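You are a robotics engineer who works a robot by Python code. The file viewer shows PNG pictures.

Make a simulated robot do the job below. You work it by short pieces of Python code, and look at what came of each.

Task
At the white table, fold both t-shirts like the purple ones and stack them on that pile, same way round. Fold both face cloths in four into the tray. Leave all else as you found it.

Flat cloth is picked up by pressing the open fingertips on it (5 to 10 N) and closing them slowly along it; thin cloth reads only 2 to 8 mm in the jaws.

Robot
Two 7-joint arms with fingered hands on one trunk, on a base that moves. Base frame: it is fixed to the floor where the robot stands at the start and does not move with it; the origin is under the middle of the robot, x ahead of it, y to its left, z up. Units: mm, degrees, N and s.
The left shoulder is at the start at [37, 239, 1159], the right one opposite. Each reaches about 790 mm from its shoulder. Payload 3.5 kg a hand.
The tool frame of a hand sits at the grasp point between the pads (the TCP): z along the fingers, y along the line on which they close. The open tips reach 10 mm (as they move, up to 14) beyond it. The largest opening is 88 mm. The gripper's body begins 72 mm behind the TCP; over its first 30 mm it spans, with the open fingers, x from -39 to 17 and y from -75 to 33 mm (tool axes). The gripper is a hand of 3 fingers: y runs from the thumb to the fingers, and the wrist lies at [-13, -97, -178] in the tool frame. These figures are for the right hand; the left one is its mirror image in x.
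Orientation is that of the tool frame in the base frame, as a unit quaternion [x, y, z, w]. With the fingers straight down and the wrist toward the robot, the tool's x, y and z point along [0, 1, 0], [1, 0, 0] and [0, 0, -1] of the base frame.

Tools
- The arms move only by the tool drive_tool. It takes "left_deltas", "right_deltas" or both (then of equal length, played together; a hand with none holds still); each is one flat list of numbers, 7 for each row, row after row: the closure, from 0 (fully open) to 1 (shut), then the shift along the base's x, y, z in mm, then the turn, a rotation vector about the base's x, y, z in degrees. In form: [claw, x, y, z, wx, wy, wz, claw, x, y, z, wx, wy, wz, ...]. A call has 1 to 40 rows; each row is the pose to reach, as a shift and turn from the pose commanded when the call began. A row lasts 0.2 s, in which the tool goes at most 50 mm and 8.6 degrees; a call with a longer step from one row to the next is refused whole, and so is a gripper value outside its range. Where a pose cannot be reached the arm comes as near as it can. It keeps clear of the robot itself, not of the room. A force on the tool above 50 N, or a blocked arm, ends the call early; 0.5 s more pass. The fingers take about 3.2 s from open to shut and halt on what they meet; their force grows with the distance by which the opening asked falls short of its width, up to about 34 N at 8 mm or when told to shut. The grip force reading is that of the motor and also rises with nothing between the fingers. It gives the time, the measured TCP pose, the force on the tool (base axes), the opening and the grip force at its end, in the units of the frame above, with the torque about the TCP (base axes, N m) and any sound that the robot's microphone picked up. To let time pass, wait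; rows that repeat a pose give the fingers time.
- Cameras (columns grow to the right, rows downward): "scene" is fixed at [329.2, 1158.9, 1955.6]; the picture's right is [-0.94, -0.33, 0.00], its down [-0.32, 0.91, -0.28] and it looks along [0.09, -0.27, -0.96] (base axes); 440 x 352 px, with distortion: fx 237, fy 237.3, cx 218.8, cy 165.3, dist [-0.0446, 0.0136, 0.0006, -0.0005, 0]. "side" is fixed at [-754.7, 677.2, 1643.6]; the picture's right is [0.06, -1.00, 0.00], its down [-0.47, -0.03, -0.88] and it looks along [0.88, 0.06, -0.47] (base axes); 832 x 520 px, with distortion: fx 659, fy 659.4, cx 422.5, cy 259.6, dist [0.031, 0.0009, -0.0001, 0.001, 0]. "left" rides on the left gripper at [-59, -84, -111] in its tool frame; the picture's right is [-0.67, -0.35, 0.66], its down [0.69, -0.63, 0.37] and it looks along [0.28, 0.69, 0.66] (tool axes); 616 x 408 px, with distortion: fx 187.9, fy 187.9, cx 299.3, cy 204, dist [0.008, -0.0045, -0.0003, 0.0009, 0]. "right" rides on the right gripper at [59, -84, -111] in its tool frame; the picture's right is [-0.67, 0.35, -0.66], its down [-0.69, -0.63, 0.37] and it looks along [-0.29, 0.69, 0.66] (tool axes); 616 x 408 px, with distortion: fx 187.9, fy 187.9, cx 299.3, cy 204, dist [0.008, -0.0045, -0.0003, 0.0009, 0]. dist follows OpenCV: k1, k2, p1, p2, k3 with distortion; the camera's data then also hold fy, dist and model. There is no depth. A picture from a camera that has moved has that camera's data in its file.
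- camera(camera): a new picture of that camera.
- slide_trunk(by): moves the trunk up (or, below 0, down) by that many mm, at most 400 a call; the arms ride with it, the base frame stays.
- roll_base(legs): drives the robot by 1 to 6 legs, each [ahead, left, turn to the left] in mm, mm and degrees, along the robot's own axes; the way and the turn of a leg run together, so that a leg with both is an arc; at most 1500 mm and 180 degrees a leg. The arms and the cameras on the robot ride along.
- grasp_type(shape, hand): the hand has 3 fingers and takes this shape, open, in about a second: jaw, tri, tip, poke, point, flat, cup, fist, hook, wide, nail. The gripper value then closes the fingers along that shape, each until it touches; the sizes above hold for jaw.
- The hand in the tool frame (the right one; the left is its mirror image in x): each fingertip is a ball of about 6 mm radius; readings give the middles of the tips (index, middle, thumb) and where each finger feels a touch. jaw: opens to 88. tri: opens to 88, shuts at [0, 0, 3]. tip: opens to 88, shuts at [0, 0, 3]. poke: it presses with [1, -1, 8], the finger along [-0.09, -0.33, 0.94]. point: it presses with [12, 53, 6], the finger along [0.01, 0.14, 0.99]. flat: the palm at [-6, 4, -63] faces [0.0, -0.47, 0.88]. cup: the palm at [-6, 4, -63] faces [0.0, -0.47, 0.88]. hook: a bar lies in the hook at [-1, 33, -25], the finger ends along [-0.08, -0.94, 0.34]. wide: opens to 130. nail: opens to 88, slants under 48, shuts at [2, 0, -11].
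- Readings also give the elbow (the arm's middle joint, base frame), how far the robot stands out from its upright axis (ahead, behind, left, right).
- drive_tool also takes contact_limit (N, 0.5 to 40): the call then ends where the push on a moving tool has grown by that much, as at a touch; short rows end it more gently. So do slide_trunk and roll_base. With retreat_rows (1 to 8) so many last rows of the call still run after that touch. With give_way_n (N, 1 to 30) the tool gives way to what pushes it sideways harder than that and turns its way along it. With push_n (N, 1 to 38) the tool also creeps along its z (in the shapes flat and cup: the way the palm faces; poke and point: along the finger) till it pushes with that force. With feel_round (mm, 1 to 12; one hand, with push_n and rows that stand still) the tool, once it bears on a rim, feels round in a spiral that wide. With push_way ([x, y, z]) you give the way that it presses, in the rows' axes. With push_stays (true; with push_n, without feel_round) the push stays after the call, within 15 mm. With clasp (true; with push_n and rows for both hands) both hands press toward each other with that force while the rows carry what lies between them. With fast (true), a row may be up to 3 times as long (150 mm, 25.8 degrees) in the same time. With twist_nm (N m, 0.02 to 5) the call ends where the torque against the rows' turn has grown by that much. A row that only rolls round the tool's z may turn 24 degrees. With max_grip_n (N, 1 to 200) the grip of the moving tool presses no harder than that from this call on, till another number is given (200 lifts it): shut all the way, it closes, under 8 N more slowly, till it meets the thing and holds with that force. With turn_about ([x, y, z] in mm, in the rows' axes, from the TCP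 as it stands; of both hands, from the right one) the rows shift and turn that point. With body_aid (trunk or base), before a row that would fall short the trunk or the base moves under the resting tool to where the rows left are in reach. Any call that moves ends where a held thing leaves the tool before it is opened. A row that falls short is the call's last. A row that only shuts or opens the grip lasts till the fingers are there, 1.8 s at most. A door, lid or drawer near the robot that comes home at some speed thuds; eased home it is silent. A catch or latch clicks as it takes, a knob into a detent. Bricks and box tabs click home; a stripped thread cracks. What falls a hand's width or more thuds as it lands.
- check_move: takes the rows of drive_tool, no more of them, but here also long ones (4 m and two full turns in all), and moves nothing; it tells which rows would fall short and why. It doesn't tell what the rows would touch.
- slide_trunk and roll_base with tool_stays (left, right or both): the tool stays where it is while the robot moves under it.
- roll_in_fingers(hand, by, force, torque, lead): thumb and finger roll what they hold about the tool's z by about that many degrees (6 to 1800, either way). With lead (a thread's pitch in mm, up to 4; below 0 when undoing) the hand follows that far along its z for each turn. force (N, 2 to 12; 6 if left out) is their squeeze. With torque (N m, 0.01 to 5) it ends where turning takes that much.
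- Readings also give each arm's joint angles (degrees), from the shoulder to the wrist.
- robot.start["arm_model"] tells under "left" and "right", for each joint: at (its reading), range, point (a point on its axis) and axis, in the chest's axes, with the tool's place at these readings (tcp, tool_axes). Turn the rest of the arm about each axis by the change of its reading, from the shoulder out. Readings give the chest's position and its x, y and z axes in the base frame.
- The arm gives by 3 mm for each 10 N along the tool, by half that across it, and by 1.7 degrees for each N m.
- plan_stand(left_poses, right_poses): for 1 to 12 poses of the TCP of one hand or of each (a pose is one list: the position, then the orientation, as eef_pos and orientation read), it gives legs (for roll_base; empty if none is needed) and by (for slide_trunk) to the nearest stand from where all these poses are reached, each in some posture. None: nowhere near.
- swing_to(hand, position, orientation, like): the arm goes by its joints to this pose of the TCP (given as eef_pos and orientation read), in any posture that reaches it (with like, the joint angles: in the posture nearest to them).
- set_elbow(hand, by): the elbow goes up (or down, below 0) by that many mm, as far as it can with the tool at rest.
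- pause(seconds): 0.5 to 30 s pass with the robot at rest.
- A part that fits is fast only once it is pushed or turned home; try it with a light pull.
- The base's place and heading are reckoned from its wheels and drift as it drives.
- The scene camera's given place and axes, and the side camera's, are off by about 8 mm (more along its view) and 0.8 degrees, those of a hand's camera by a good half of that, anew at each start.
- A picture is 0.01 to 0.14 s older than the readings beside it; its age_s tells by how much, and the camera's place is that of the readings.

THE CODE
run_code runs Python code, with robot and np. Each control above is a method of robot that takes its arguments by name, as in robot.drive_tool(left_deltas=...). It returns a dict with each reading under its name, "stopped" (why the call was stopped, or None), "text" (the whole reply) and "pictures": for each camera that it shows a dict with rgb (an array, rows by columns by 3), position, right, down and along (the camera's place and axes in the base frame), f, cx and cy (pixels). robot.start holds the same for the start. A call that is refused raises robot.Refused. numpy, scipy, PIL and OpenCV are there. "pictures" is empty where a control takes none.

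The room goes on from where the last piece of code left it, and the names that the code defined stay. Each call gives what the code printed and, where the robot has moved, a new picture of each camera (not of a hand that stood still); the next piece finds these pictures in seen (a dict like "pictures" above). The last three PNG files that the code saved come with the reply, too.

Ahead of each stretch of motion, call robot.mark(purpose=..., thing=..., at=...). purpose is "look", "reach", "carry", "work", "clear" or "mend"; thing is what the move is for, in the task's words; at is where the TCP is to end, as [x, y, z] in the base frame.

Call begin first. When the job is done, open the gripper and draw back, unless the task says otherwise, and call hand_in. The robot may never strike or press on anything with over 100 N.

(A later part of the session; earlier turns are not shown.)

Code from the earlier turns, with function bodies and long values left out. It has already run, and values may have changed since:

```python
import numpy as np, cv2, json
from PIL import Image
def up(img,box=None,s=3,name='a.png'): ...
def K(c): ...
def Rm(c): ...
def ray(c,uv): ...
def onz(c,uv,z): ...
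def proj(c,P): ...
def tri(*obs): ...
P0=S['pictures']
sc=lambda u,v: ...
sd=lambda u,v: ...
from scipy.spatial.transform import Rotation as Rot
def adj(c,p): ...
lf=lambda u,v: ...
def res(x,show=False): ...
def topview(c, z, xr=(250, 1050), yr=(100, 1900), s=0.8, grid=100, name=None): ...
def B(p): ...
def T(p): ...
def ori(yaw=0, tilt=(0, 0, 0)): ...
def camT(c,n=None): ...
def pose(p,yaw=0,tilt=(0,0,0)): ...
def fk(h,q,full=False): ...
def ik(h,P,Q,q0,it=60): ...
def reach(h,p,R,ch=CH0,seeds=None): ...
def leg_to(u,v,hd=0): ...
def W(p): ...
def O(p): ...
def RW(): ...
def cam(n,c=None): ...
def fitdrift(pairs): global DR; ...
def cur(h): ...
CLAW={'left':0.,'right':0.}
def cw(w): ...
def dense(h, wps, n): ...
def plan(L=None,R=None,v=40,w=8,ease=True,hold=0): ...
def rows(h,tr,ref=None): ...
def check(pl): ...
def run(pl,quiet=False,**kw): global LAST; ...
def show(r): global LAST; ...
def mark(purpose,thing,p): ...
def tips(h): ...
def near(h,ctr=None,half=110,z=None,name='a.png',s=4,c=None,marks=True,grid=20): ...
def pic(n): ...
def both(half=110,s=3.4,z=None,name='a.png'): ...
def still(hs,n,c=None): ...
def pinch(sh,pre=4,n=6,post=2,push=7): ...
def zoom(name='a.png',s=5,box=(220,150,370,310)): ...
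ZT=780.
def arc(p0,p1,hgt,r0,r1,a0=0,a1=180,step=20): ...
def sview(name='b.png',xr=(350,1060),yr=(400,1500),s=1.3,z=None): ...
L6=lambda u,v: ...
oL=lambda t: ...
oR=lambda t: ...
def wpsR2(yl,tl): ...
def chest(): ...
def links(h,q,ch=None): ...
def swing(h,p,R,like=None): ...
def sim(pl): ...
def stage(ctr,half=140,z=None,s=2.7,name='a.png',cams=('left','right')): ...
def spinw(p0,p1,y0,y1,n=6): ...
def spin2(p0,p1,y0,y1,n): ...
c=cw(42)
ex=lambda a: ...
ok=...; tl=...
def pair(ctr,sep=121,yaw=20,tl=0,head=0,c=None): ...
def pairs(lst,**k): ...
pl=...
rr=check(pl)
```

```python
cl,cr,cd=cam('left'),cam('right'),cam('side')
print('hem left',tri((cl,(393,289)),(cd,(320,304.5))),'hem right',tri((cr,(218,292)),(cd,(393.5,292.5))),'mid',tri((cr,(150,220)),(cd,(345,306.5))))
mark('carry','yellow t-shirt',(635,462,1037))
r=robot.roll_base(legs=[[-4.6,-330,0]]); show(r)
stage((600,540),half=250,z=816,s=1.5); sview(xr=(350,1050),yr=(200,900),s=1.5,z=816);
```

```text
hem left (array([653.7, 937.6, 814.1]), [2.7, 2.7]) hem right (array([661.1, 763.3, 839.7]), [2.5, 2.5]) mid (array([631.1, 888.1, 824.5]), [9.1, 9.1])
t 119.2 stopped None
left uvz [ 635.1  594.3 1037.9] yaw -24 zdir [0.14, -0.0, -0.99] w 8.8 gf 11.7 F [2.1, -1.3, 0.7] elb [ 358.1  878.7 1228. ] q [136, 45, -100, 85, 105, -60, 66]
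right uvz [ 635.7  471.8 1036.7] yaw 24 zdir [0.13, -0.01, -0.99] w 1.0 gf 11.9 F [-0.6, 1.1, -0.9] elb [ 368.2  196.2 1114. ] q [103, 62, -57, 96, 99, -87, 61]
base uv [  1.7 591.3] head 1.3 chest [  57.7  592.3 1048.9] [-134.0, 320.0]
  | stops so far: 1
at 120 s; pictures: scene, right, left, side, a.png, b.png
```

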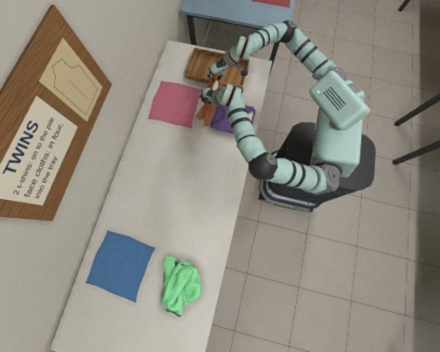

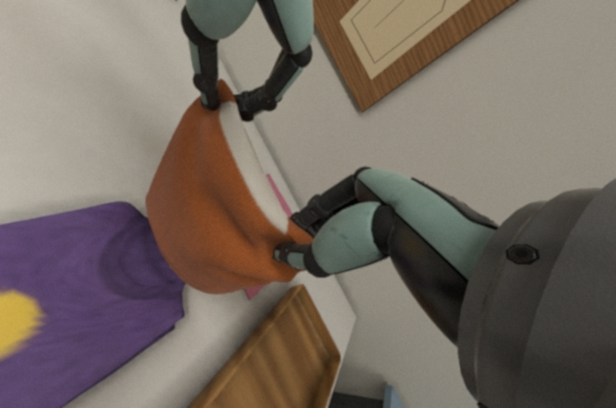

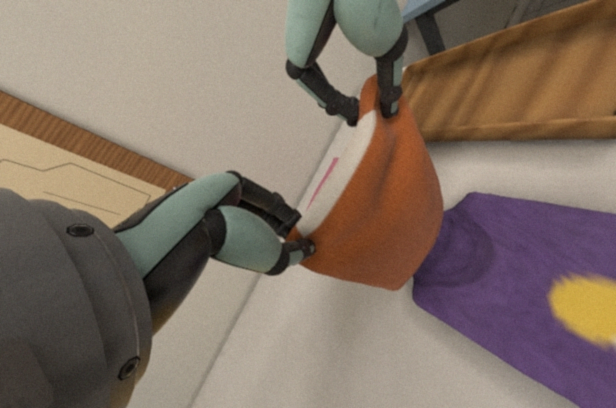

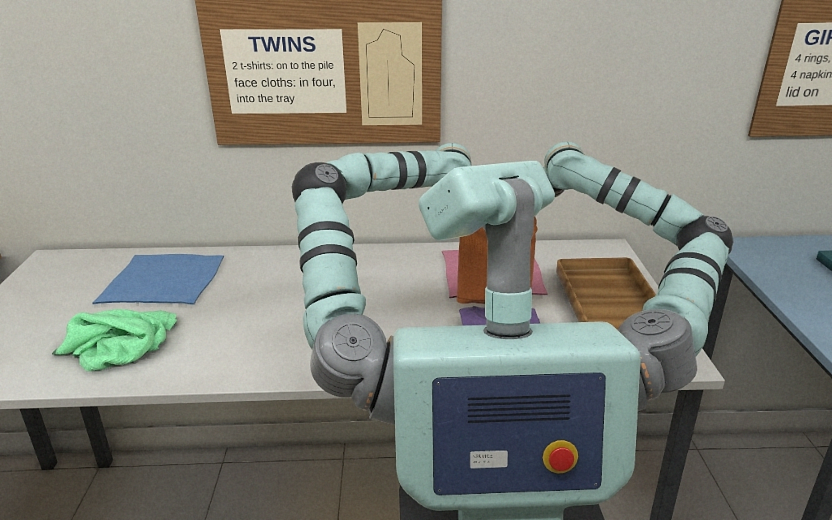

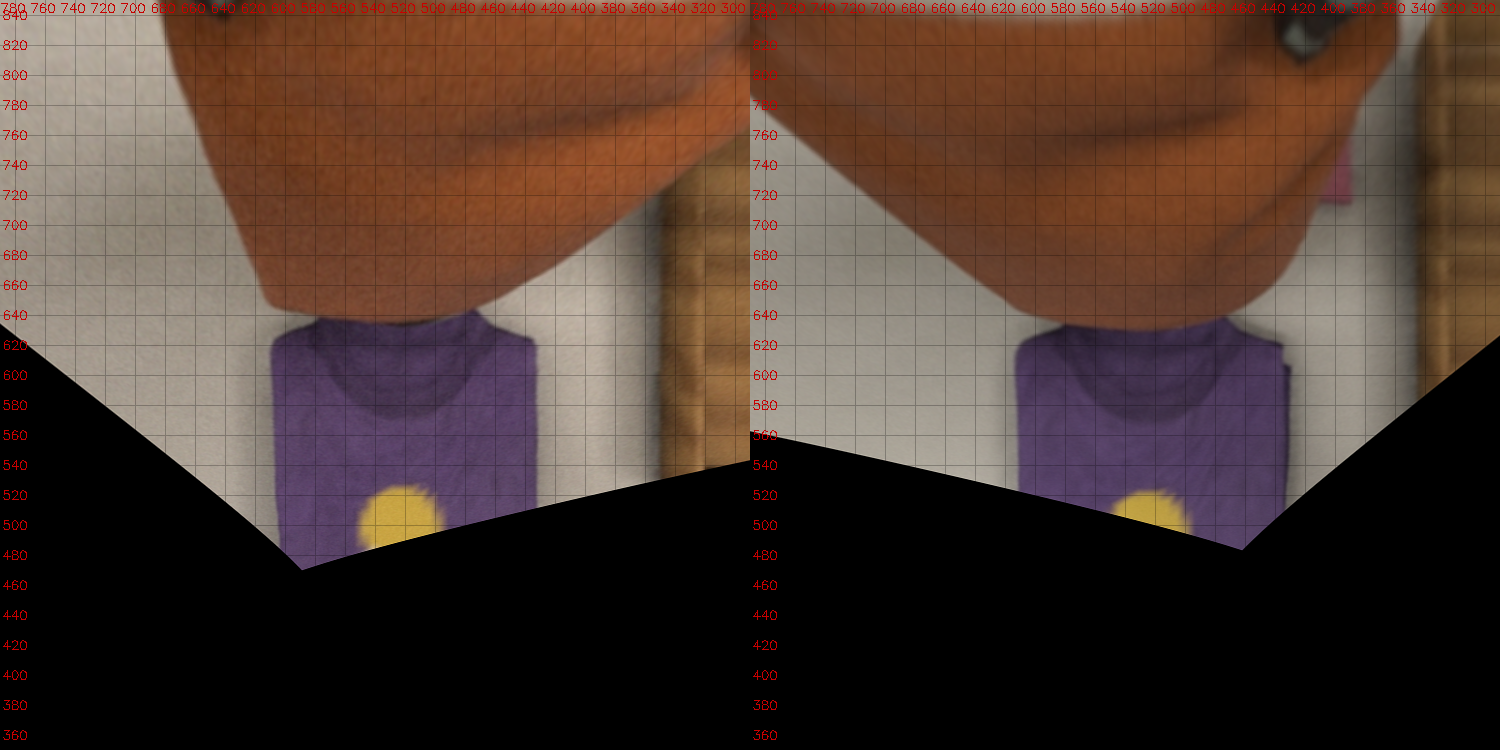

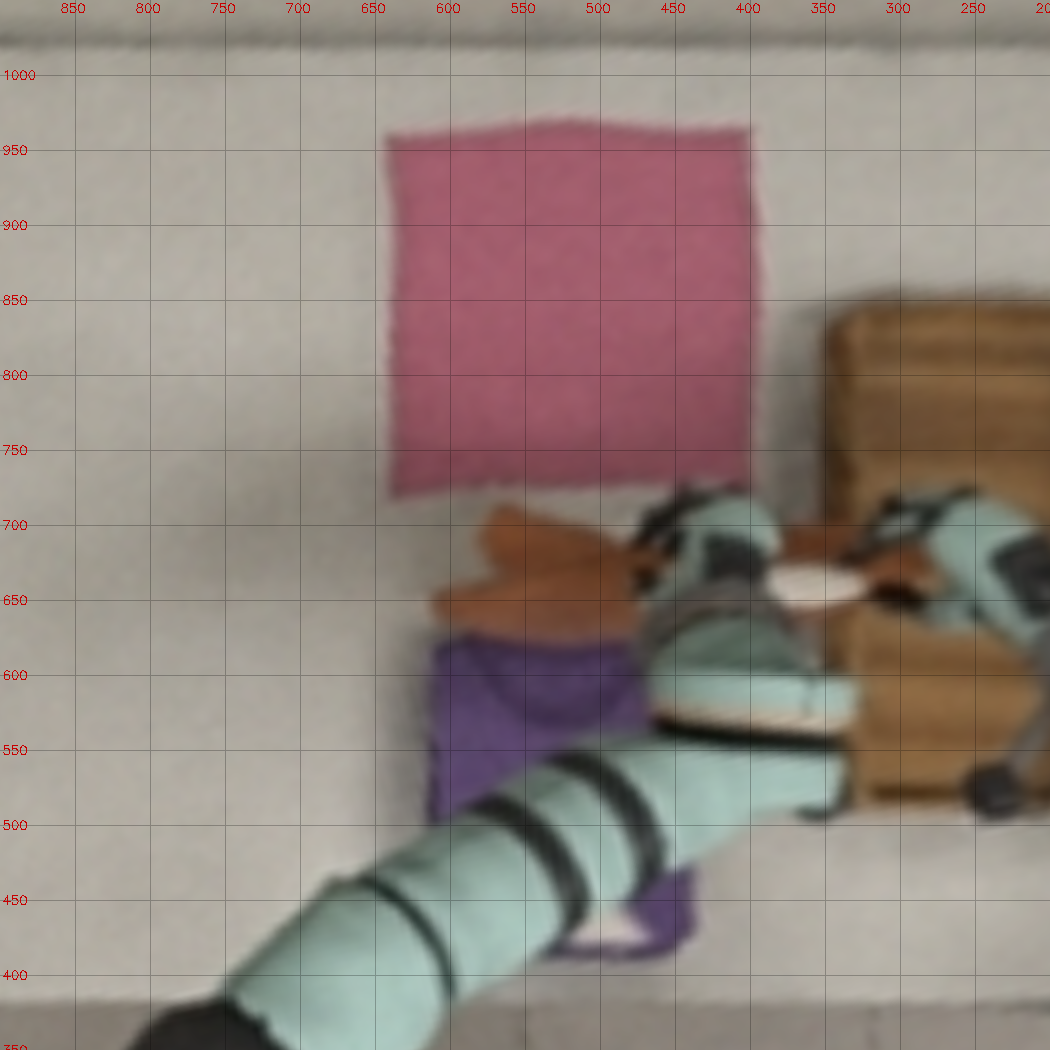

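```python
mark('carry','yellow t-shirt',(450,461,835))
pl=plan(**pairs([((640,524,1026),122,24,-8),((598,521,1006),122,24,-8),((550,521,972),122,23,-7),((502,521,922),122,21,-6),((468,521,870),122,20,-5),((452,521,838),121,18,-5)]),v=25); rr=check(pl); sim(pl)
if 'every row' in rr['text']:
    r=run(pl); stage((520,521),half=140,z=835); sview(xr=(350,750),yr=(300,800),s=2.5,z=830)
```

```text
13 rows: every row is in reach
left fingertips at the last pose, as now bent (base frame): [[400.0, 619.0, 836.0], [403.0, 633.0, 837.0], [385.0, 625.0, 837.0]]
right fingertips at the last pose, as now bent (base frame): [[407.0, 514.0, 834.0], [413.0, 501.0, 835.0], [393.0, 504.0, 834.0]]
left lowest elbow [ 388.2  842.5 1189.5] lowest wrist 967 err 0 end q [ 130.   36. -112.  127.   68.  -73.  138.] end elbow [ 388.2  842.5 1189.5]
right lowest elbow [292.9 164.7 885.3] lowest wrist 967 err 0 end q [  48.   50.  -32.  142.   74. -119.   94.] end elbow [292.9 164.7 885.3]
t 122.9 stopped None
left uvz [451.2 579.3 840.2] yaw -18 zdir [0.09, -0.0, -1.0] w 8.8 gf 11.9 F [1.8, 0.5, 5.5] elb [ 384.4  844.5 1189. ] q [130, 36, -111, 127, 68, -74, 138]
right uvz [451.  458.5 840.2] yaw 18 zdir [0.09, 0.0, -1.0] w 0.9 gf 12.2 F [3.8, 3.0, 5.8] elb [ 319.6  131.3 1034. ] q [78, 72, -66, 144, 68, -92, 106]
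base uv [  1.9 591.6] head 1.3 chest [  56.3  590.5 1048.2] [-134.0, 320.0]
  | left joints allow a turn about the tool's z of: [150.0, -40.0] | right joints allow a turn about the tool's z of: [40.0, -250.0] | stops so far: 1
at 123 s; pictures: scene, right, left, side, a.png, b.png
```

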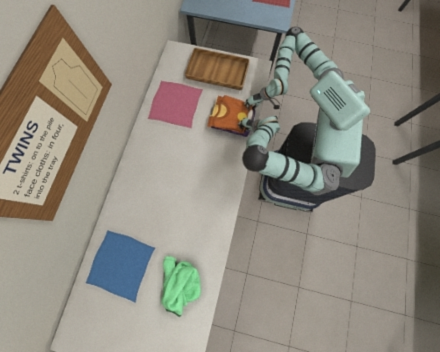

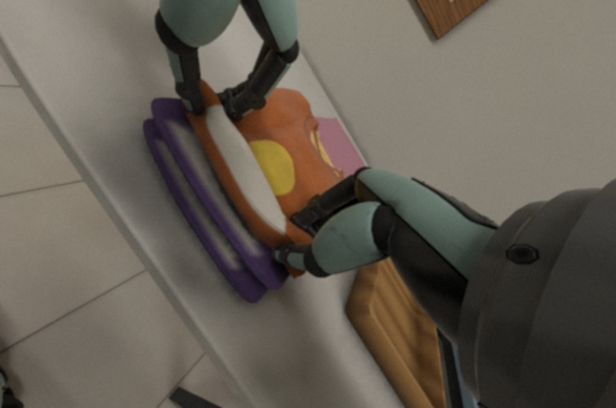

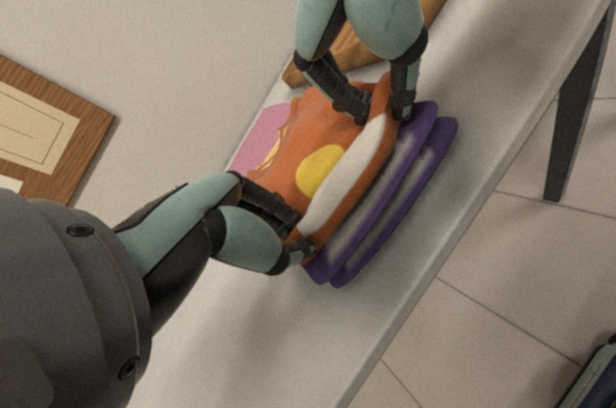

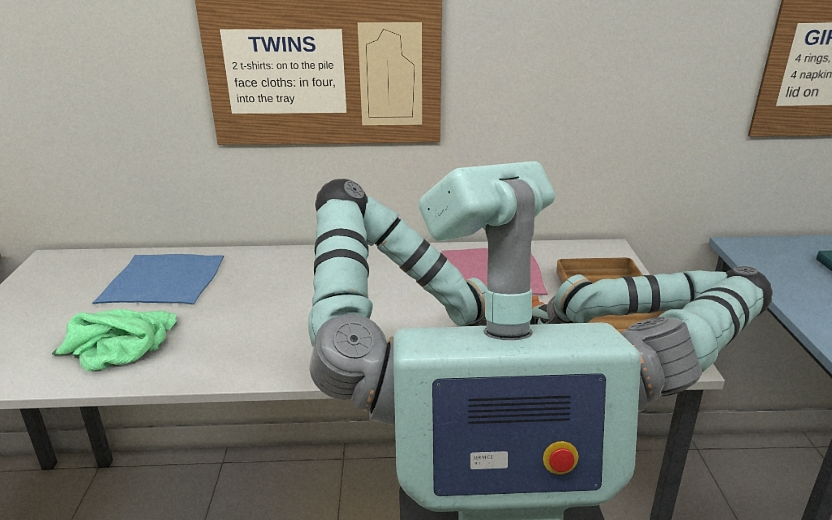

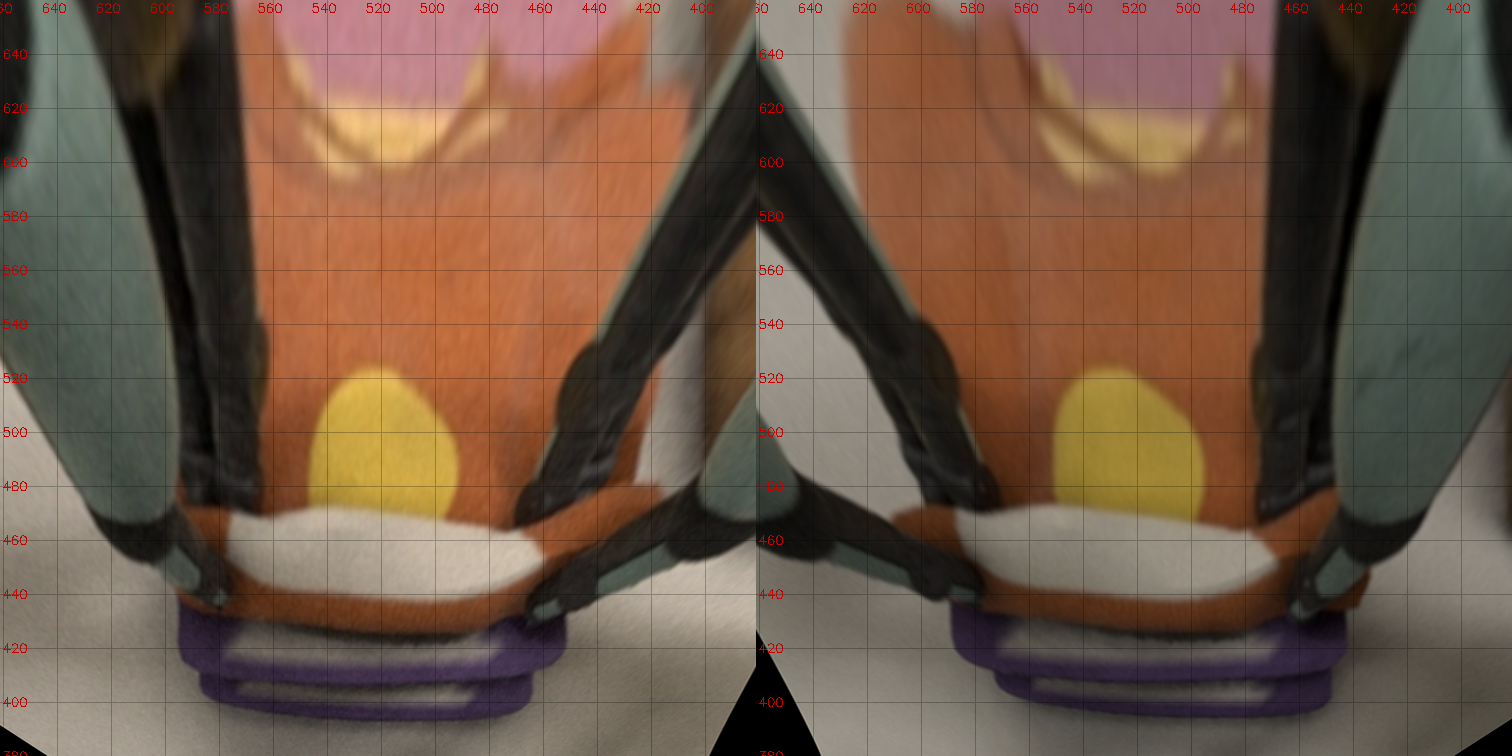

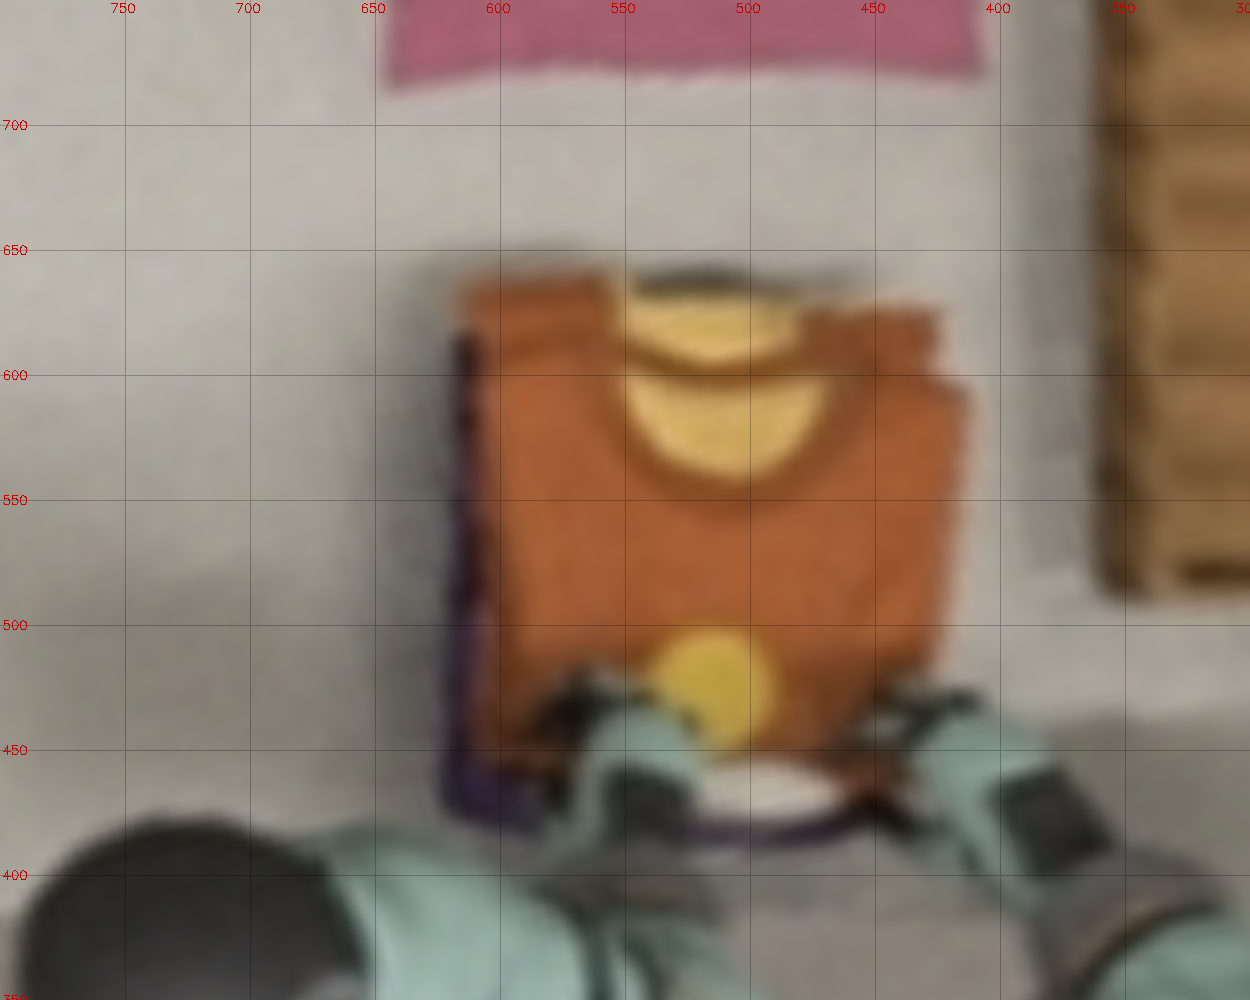

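```python
c=cw(40)
mark('clear','yellow t-shirt',(500,440,930))
pl=plan(**pairs([((446,520,844),121,18,-1)],c=c),v=25,ease=False,hold=3); rr=check(pl)
run(pl,quiet=True)
pl=plan(**pairs([((452,520,880),125,22,2),((500,540,940),200,30,0)],c=c),v=35); rr=check(pl); sim(pl)
if 'every row' in rr['text']:
    r=run(pl); stage((520,521),half=140,z=840); sview(xr=(350,750),yr=(300,800),s=2.5,z=835)
```

```text
4 rows: every row is in reach
left fingertips at the last pose, as now bent (base frame): [[393.0, 620.0, 839.0], [397.0, 634.0, 841.0], [379.0, 626.0, 841.0]]
right fingertips at the last pose, as now bent (base frame): [[402.0, 515.0, 838.0], [408.0, 501.0, 839.0], [388.0, 504.0, 839.0]]
5 rows: every row is in reach
left fingertips at the last pose, as now bent (base frame): [[455.0, 678.0, 937.0], [461.0, 690.0, 937.0], [408.0, 703.0, 938.0]]
right fingertips at the last pose, as now bent (base frame): [[473.0, 513.0, 937.0], [481.0, 502.0, 937.0], [433.0, 478.0, 938.0]]
left lowest elbow [ 377.5  857.4 1206. ] lowest wrist 994 err 0 end q [ 136.   60. -109.  121.   90.  -51.   83.] end elbow [ 332.5  948.8 1228.6]
right lowest elbow [ 323.2  129.6 1053.2] lowest wrist 993 err 0 end q [ 89.  79. -57. 128.  98. -79.  69.] end elbow [ 306.3  118.7 1092.4]
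t 126.8 stopped None
left uvz [501.  640.4 939.5] yaw -30 zdir [0.0, 0.0, -1.0] w 40.5 gf 0.1 F [0.1, 0.8, 3.2] elb [ 331.2  952.2 1226. ] q [135, 60, -107, 122, 90, -53, 84]
right uvz [500.5 440.5 940.3] yaw 30 zdir [0.0, 0.0, -1.0] w 40.5 gf 0.1 F [0.5, 0.2, -1.3] elb [ 301.2  120.3 1094. ] q [88, 80, -56, 128, 98, -79, 68]
base uv [  1.8 591.6] head 1.3 chest [  55.9  590.5 1050.5] [-134.0, 320.0]
  | left joints allow a turn about the tool's z of: [110.0, -110.0] | right joints allow a turn about the tool's z of: [120.0, -90.0] | stops so far: 1
at 127 s; pictures: scene, right, left, side, a.png, b.png
```

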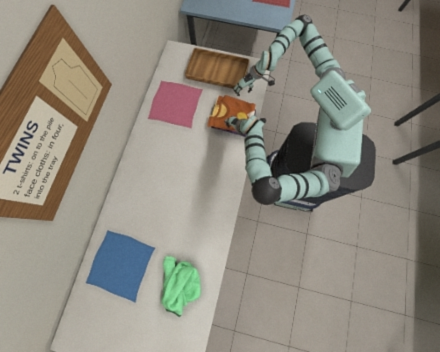

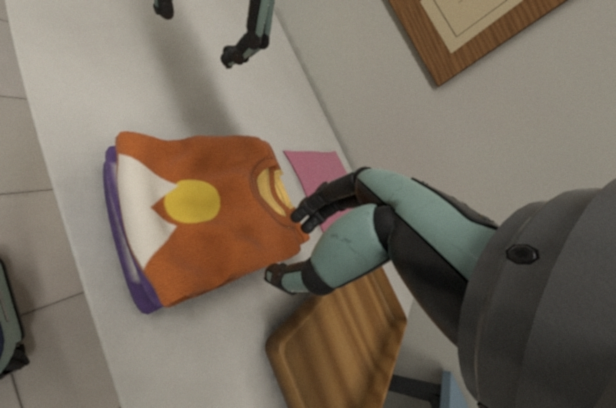

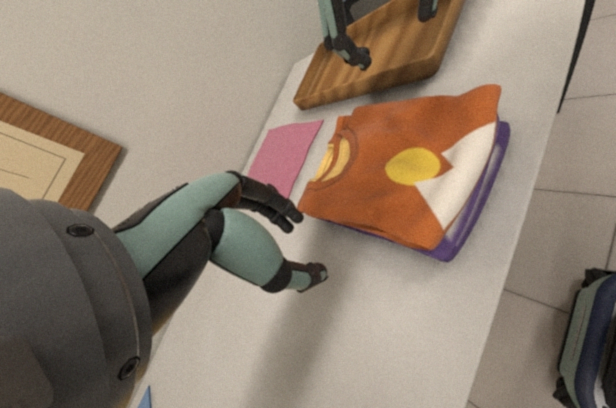

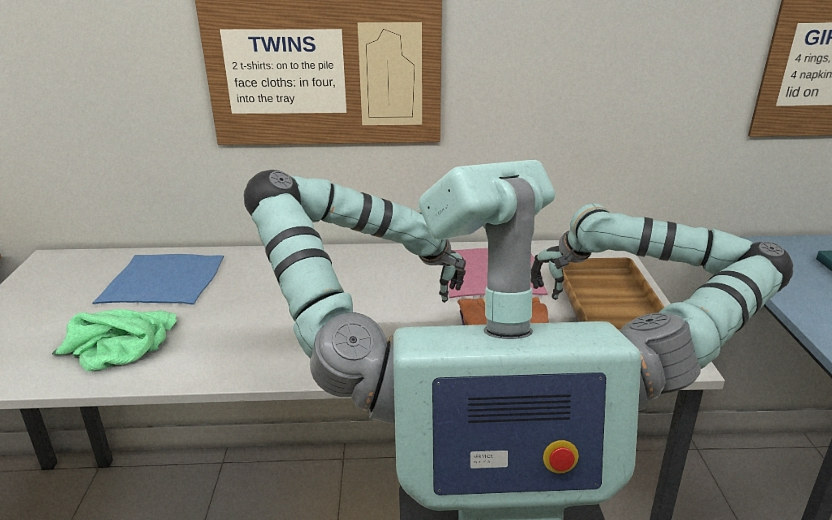

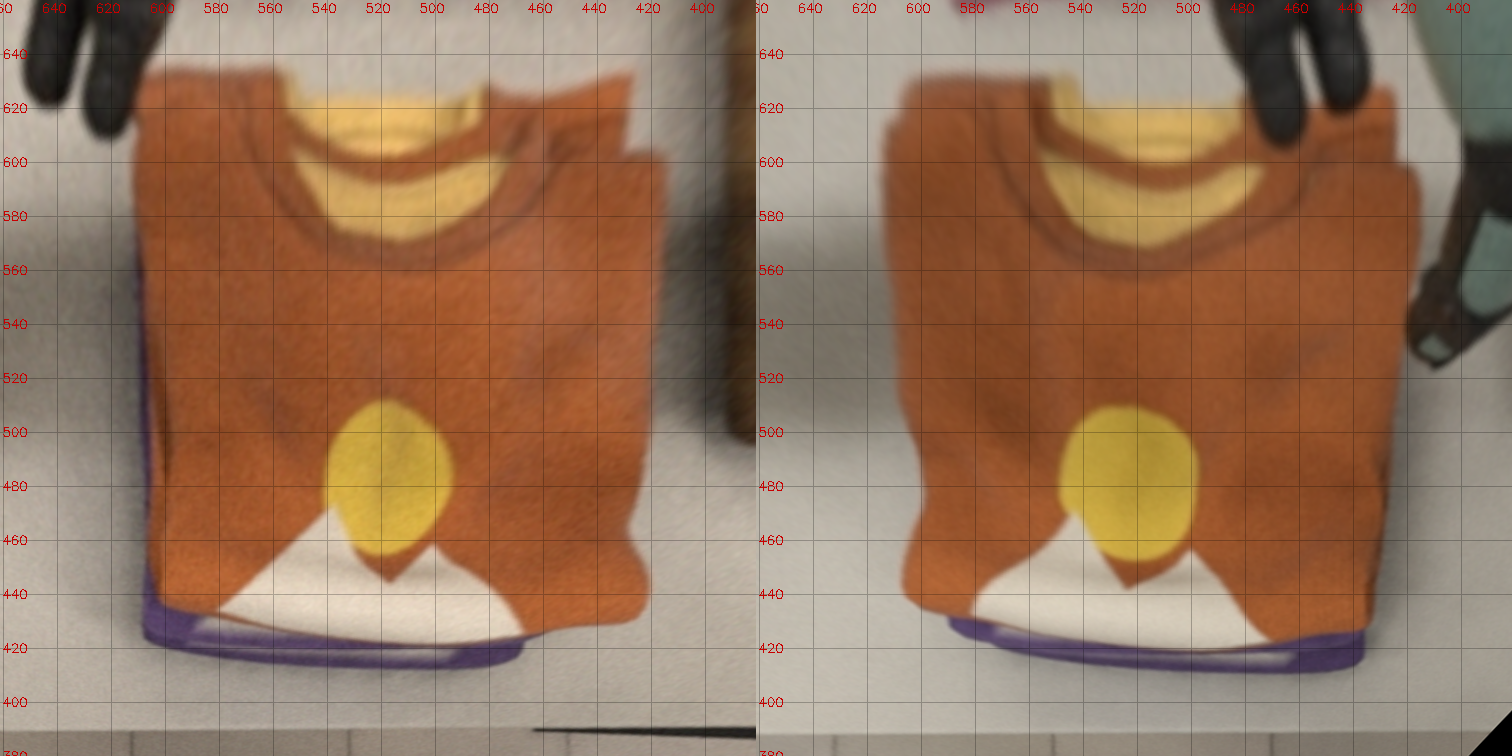

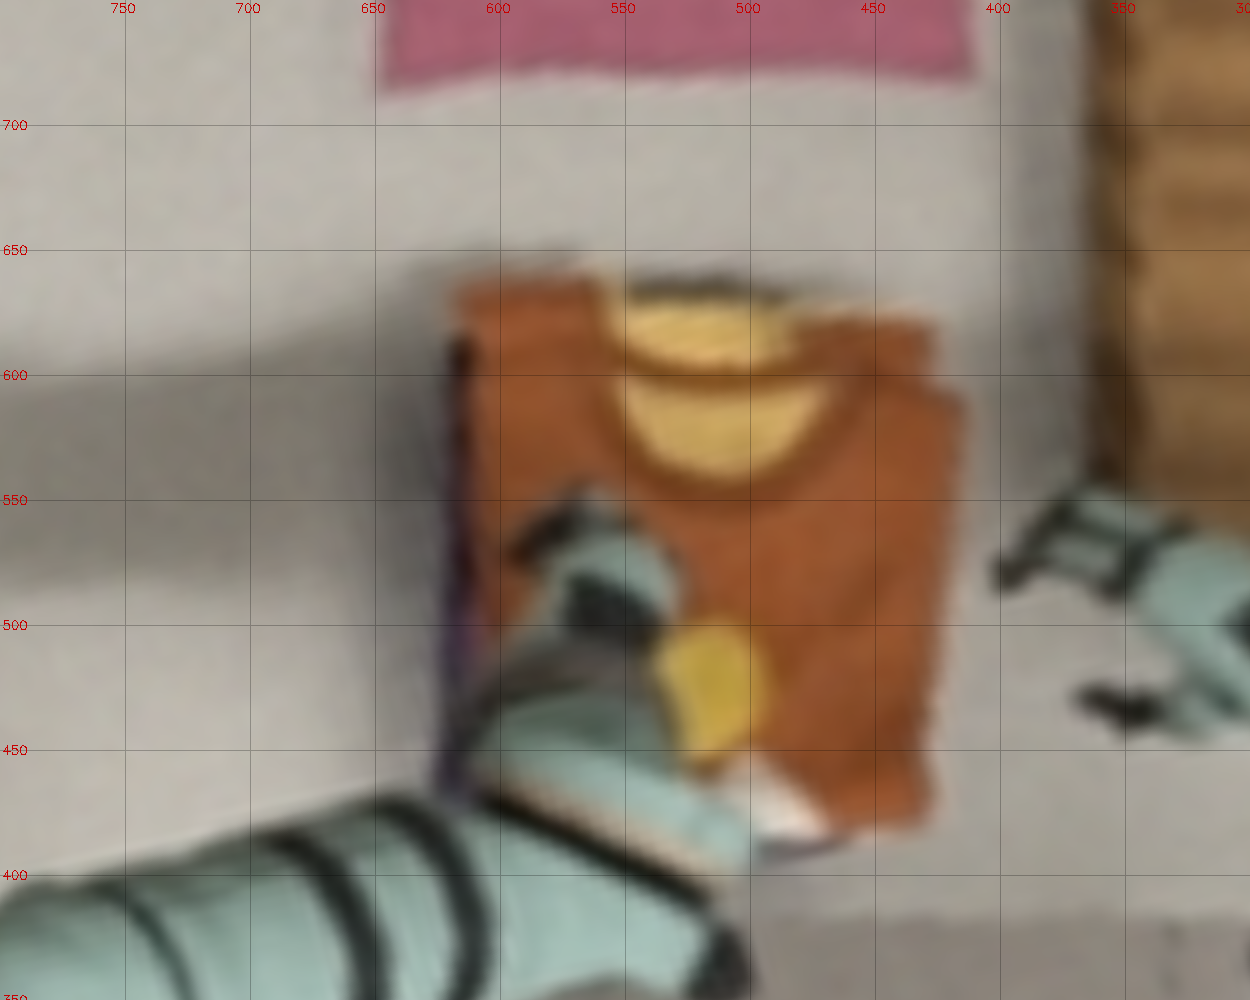

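```python
mark('reach','green t-shirt',(520,1170,940))
r=robot.roll_base(legs=[leg_to(20,1320)]); show(r)
stage((560,1390),half=170,z=800,s=2.2,name='a.png')
up(pic('side')['rgb'],(30,285,200,385),8,'b.png')
up(pic('right')['rgb'],(60,0,360,220),4.5,'c.png');
```

```text
t 131.0 stopped None
left uvz [ 533.6 1366.6  939.5] yaw -31 zdir [0.0, 0.0, -1.0] w 40.5 gf 0.1 F [-0.6, 1.0, 1.7] elb [ 372.  1683.3 1226. ] q [135, 60, -107, 122, 90, -53, 84]
right uvz [ 528.5 1166.9  940.1] yaw 29 zdir [0.0, 0.0, -1.0] w 40.5 gf 0.1 F [1.8, 3.7, -0.6] elb [ 321.8  851.6 1094. ] q [88, 80, -56, 128, 98, -79, 68]
base uv [  35.4 1325.9] head -0.3 chest [  87.5 1327.1 1050.5] [-136.0, 319.0]
  | stops so far: 1
at 131 s; pictures: scene, right, left, side, a.png, b.png, c.png
```

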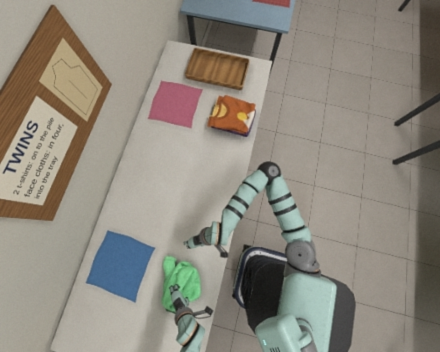

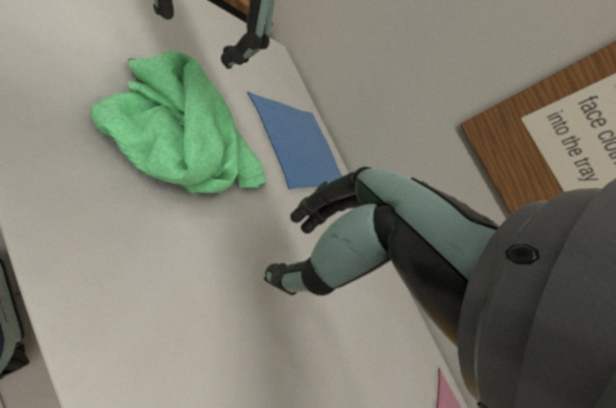

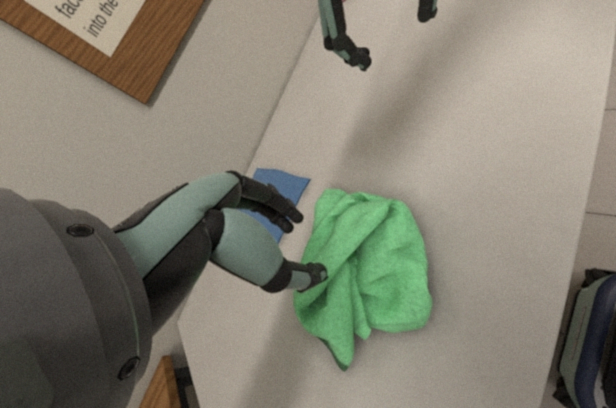

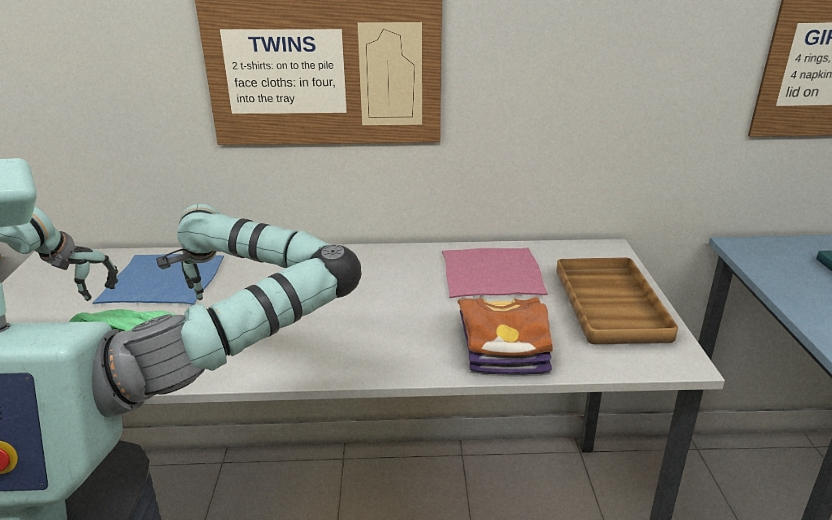

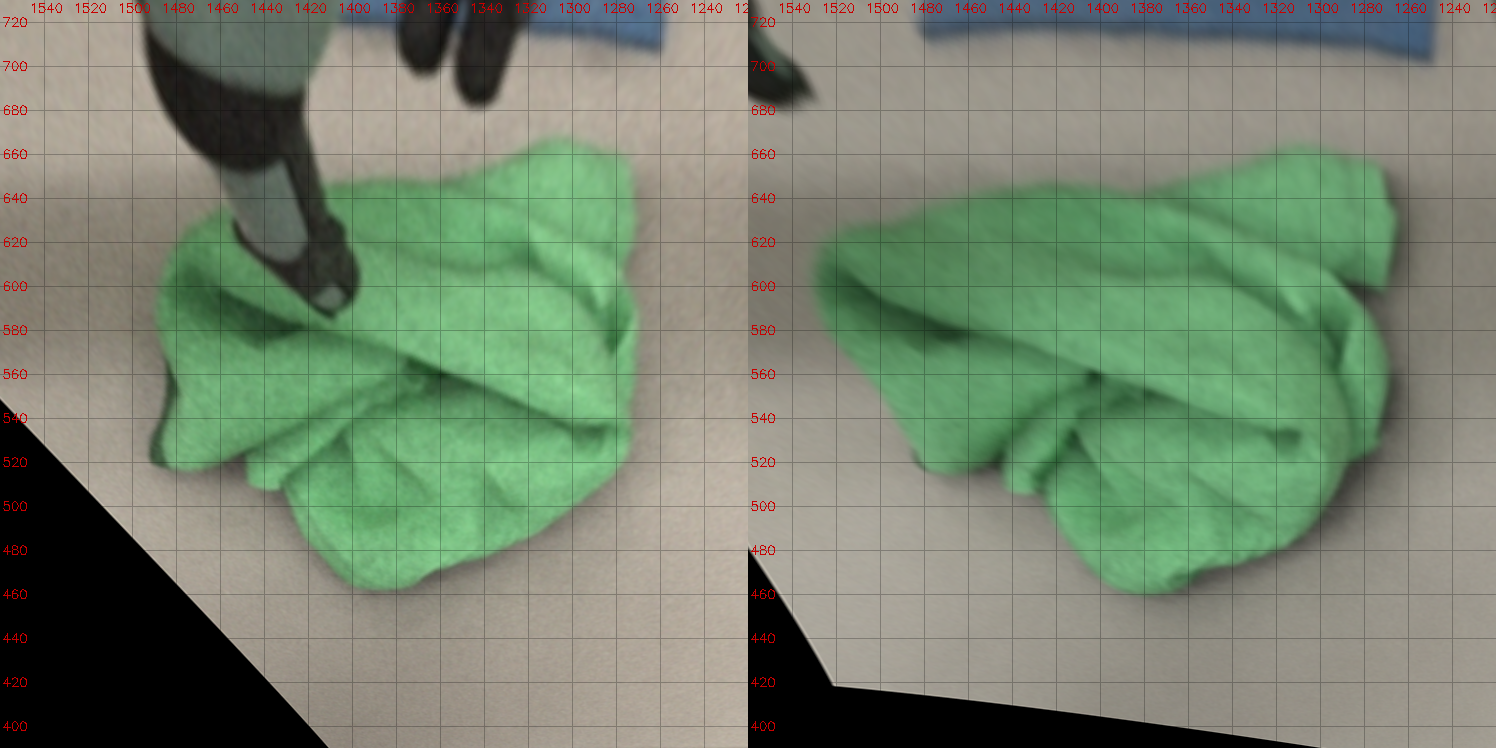

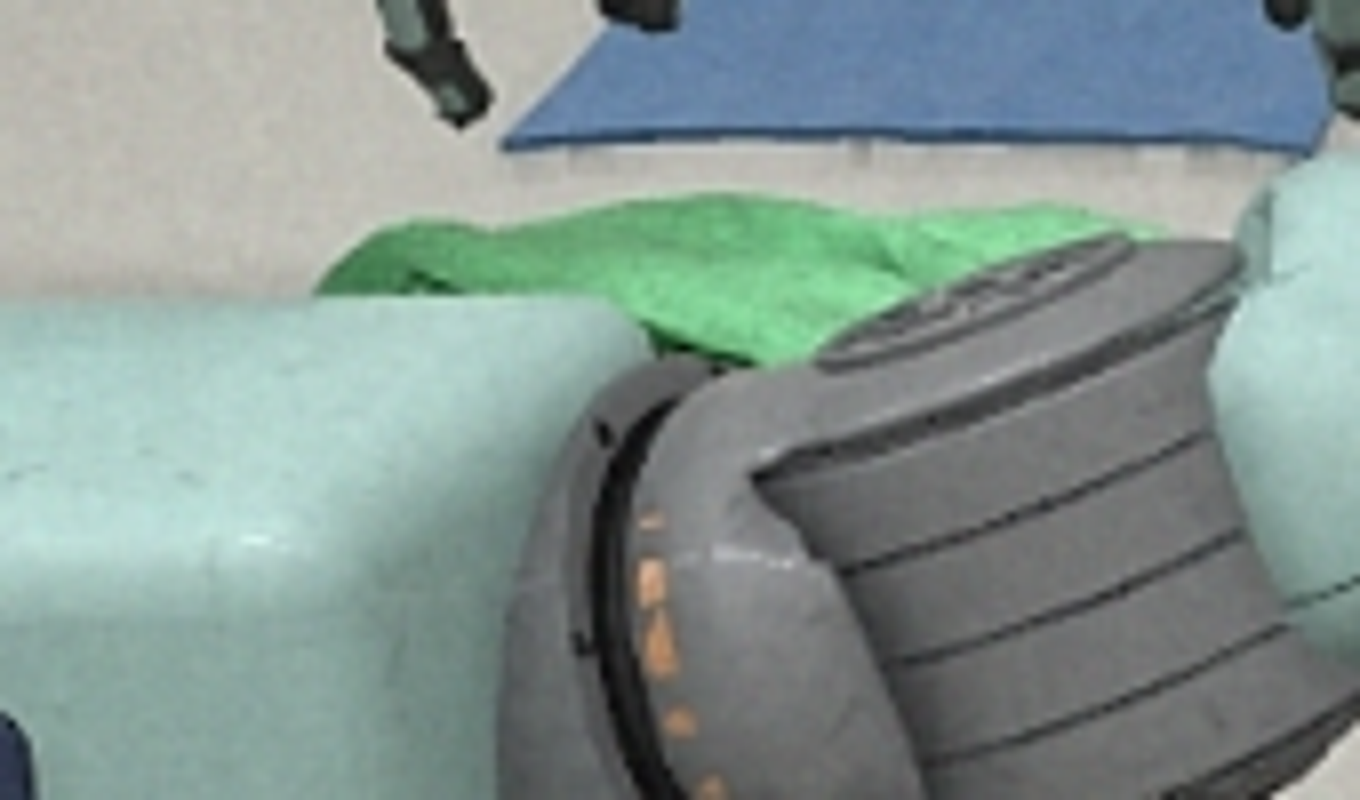

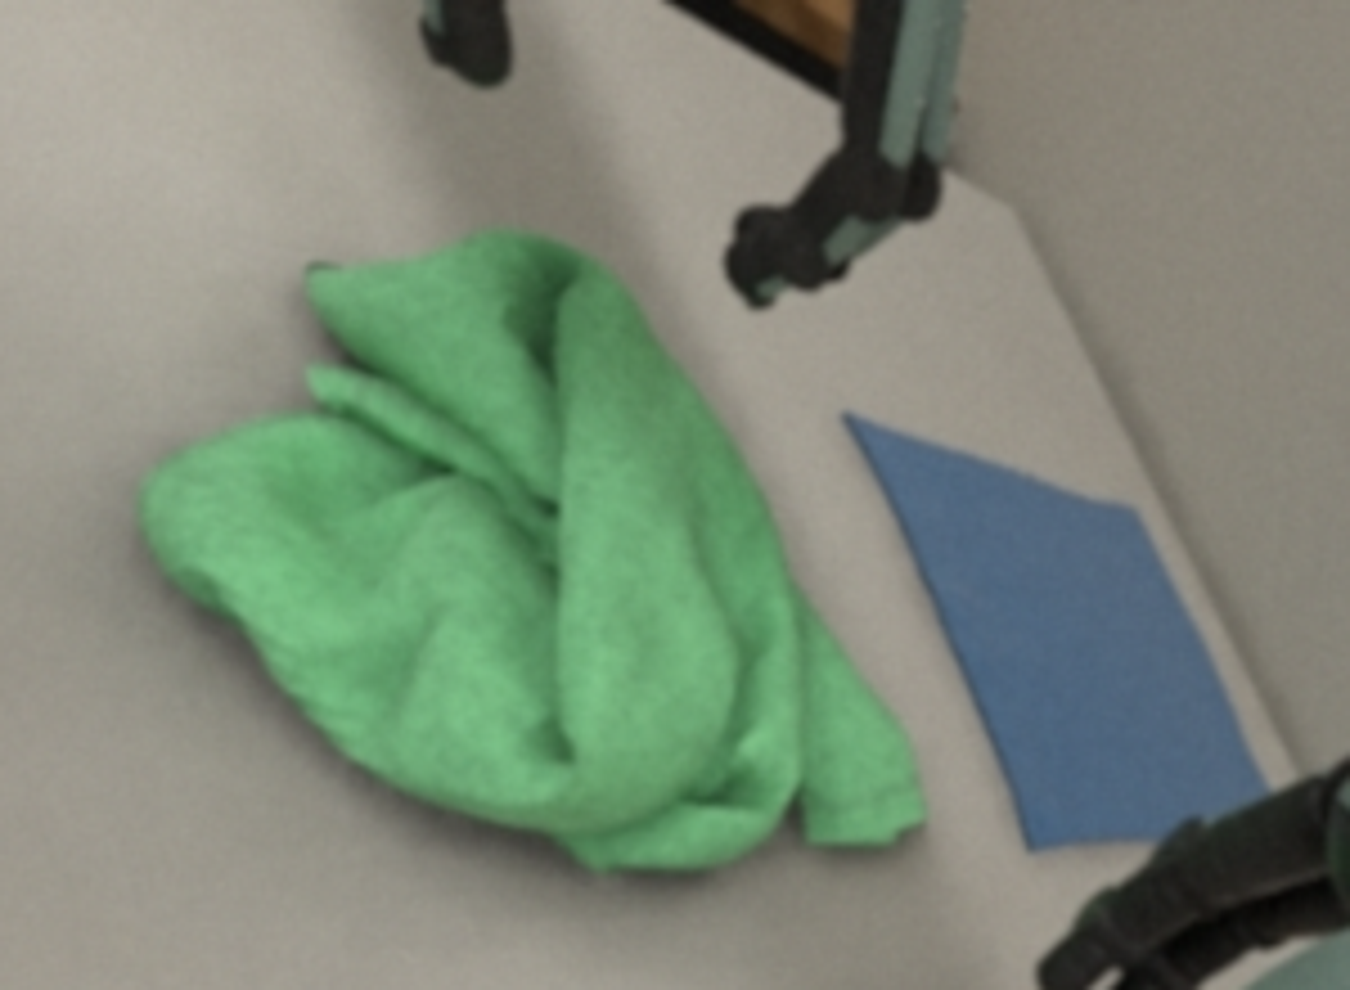

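```python
def avg(n,k=6):
    cs=[pic(n) for _ in range(k)]; c=dict(cs[-1]); c['rgb']=np.mean([x['rgb'].astype(np.float32) for x in cs],0); return c
def enh(img,box,s,name,sig=1.2,amt=1.3,gain=1.0):
    x=np.array(img,np.float32)[box[1]:box[3],box[0]:box[2]]
    x=cv2.resize(x,None,fx=s,fy=s,interpolation=cv2.INTER_CUBIC)
    x=x+amt*(x-cv2.GaussianBlur(x,(0,0),sig*s)); x=x+0.8*(x-cv2.GaussianBlur(x,(0,0),8*s))
    x=np.clip(x*gain,0,255).astype(np.uint8)
    if name: Image.fromarray(x).save(name)
    return x
AL,AR=avg('left'),avg('right')
enh(AL['rgb'],(280,175,445,385),6,'a.png'); enh(AR['rgb'],(80,40,280,205),7,'b.png'); enh(P0['side']['rgb'],(40,295,190,385),9,'c.png',amt=.3);
```

```text
at 131 s; pictures: a.png, b.png, c.png
```

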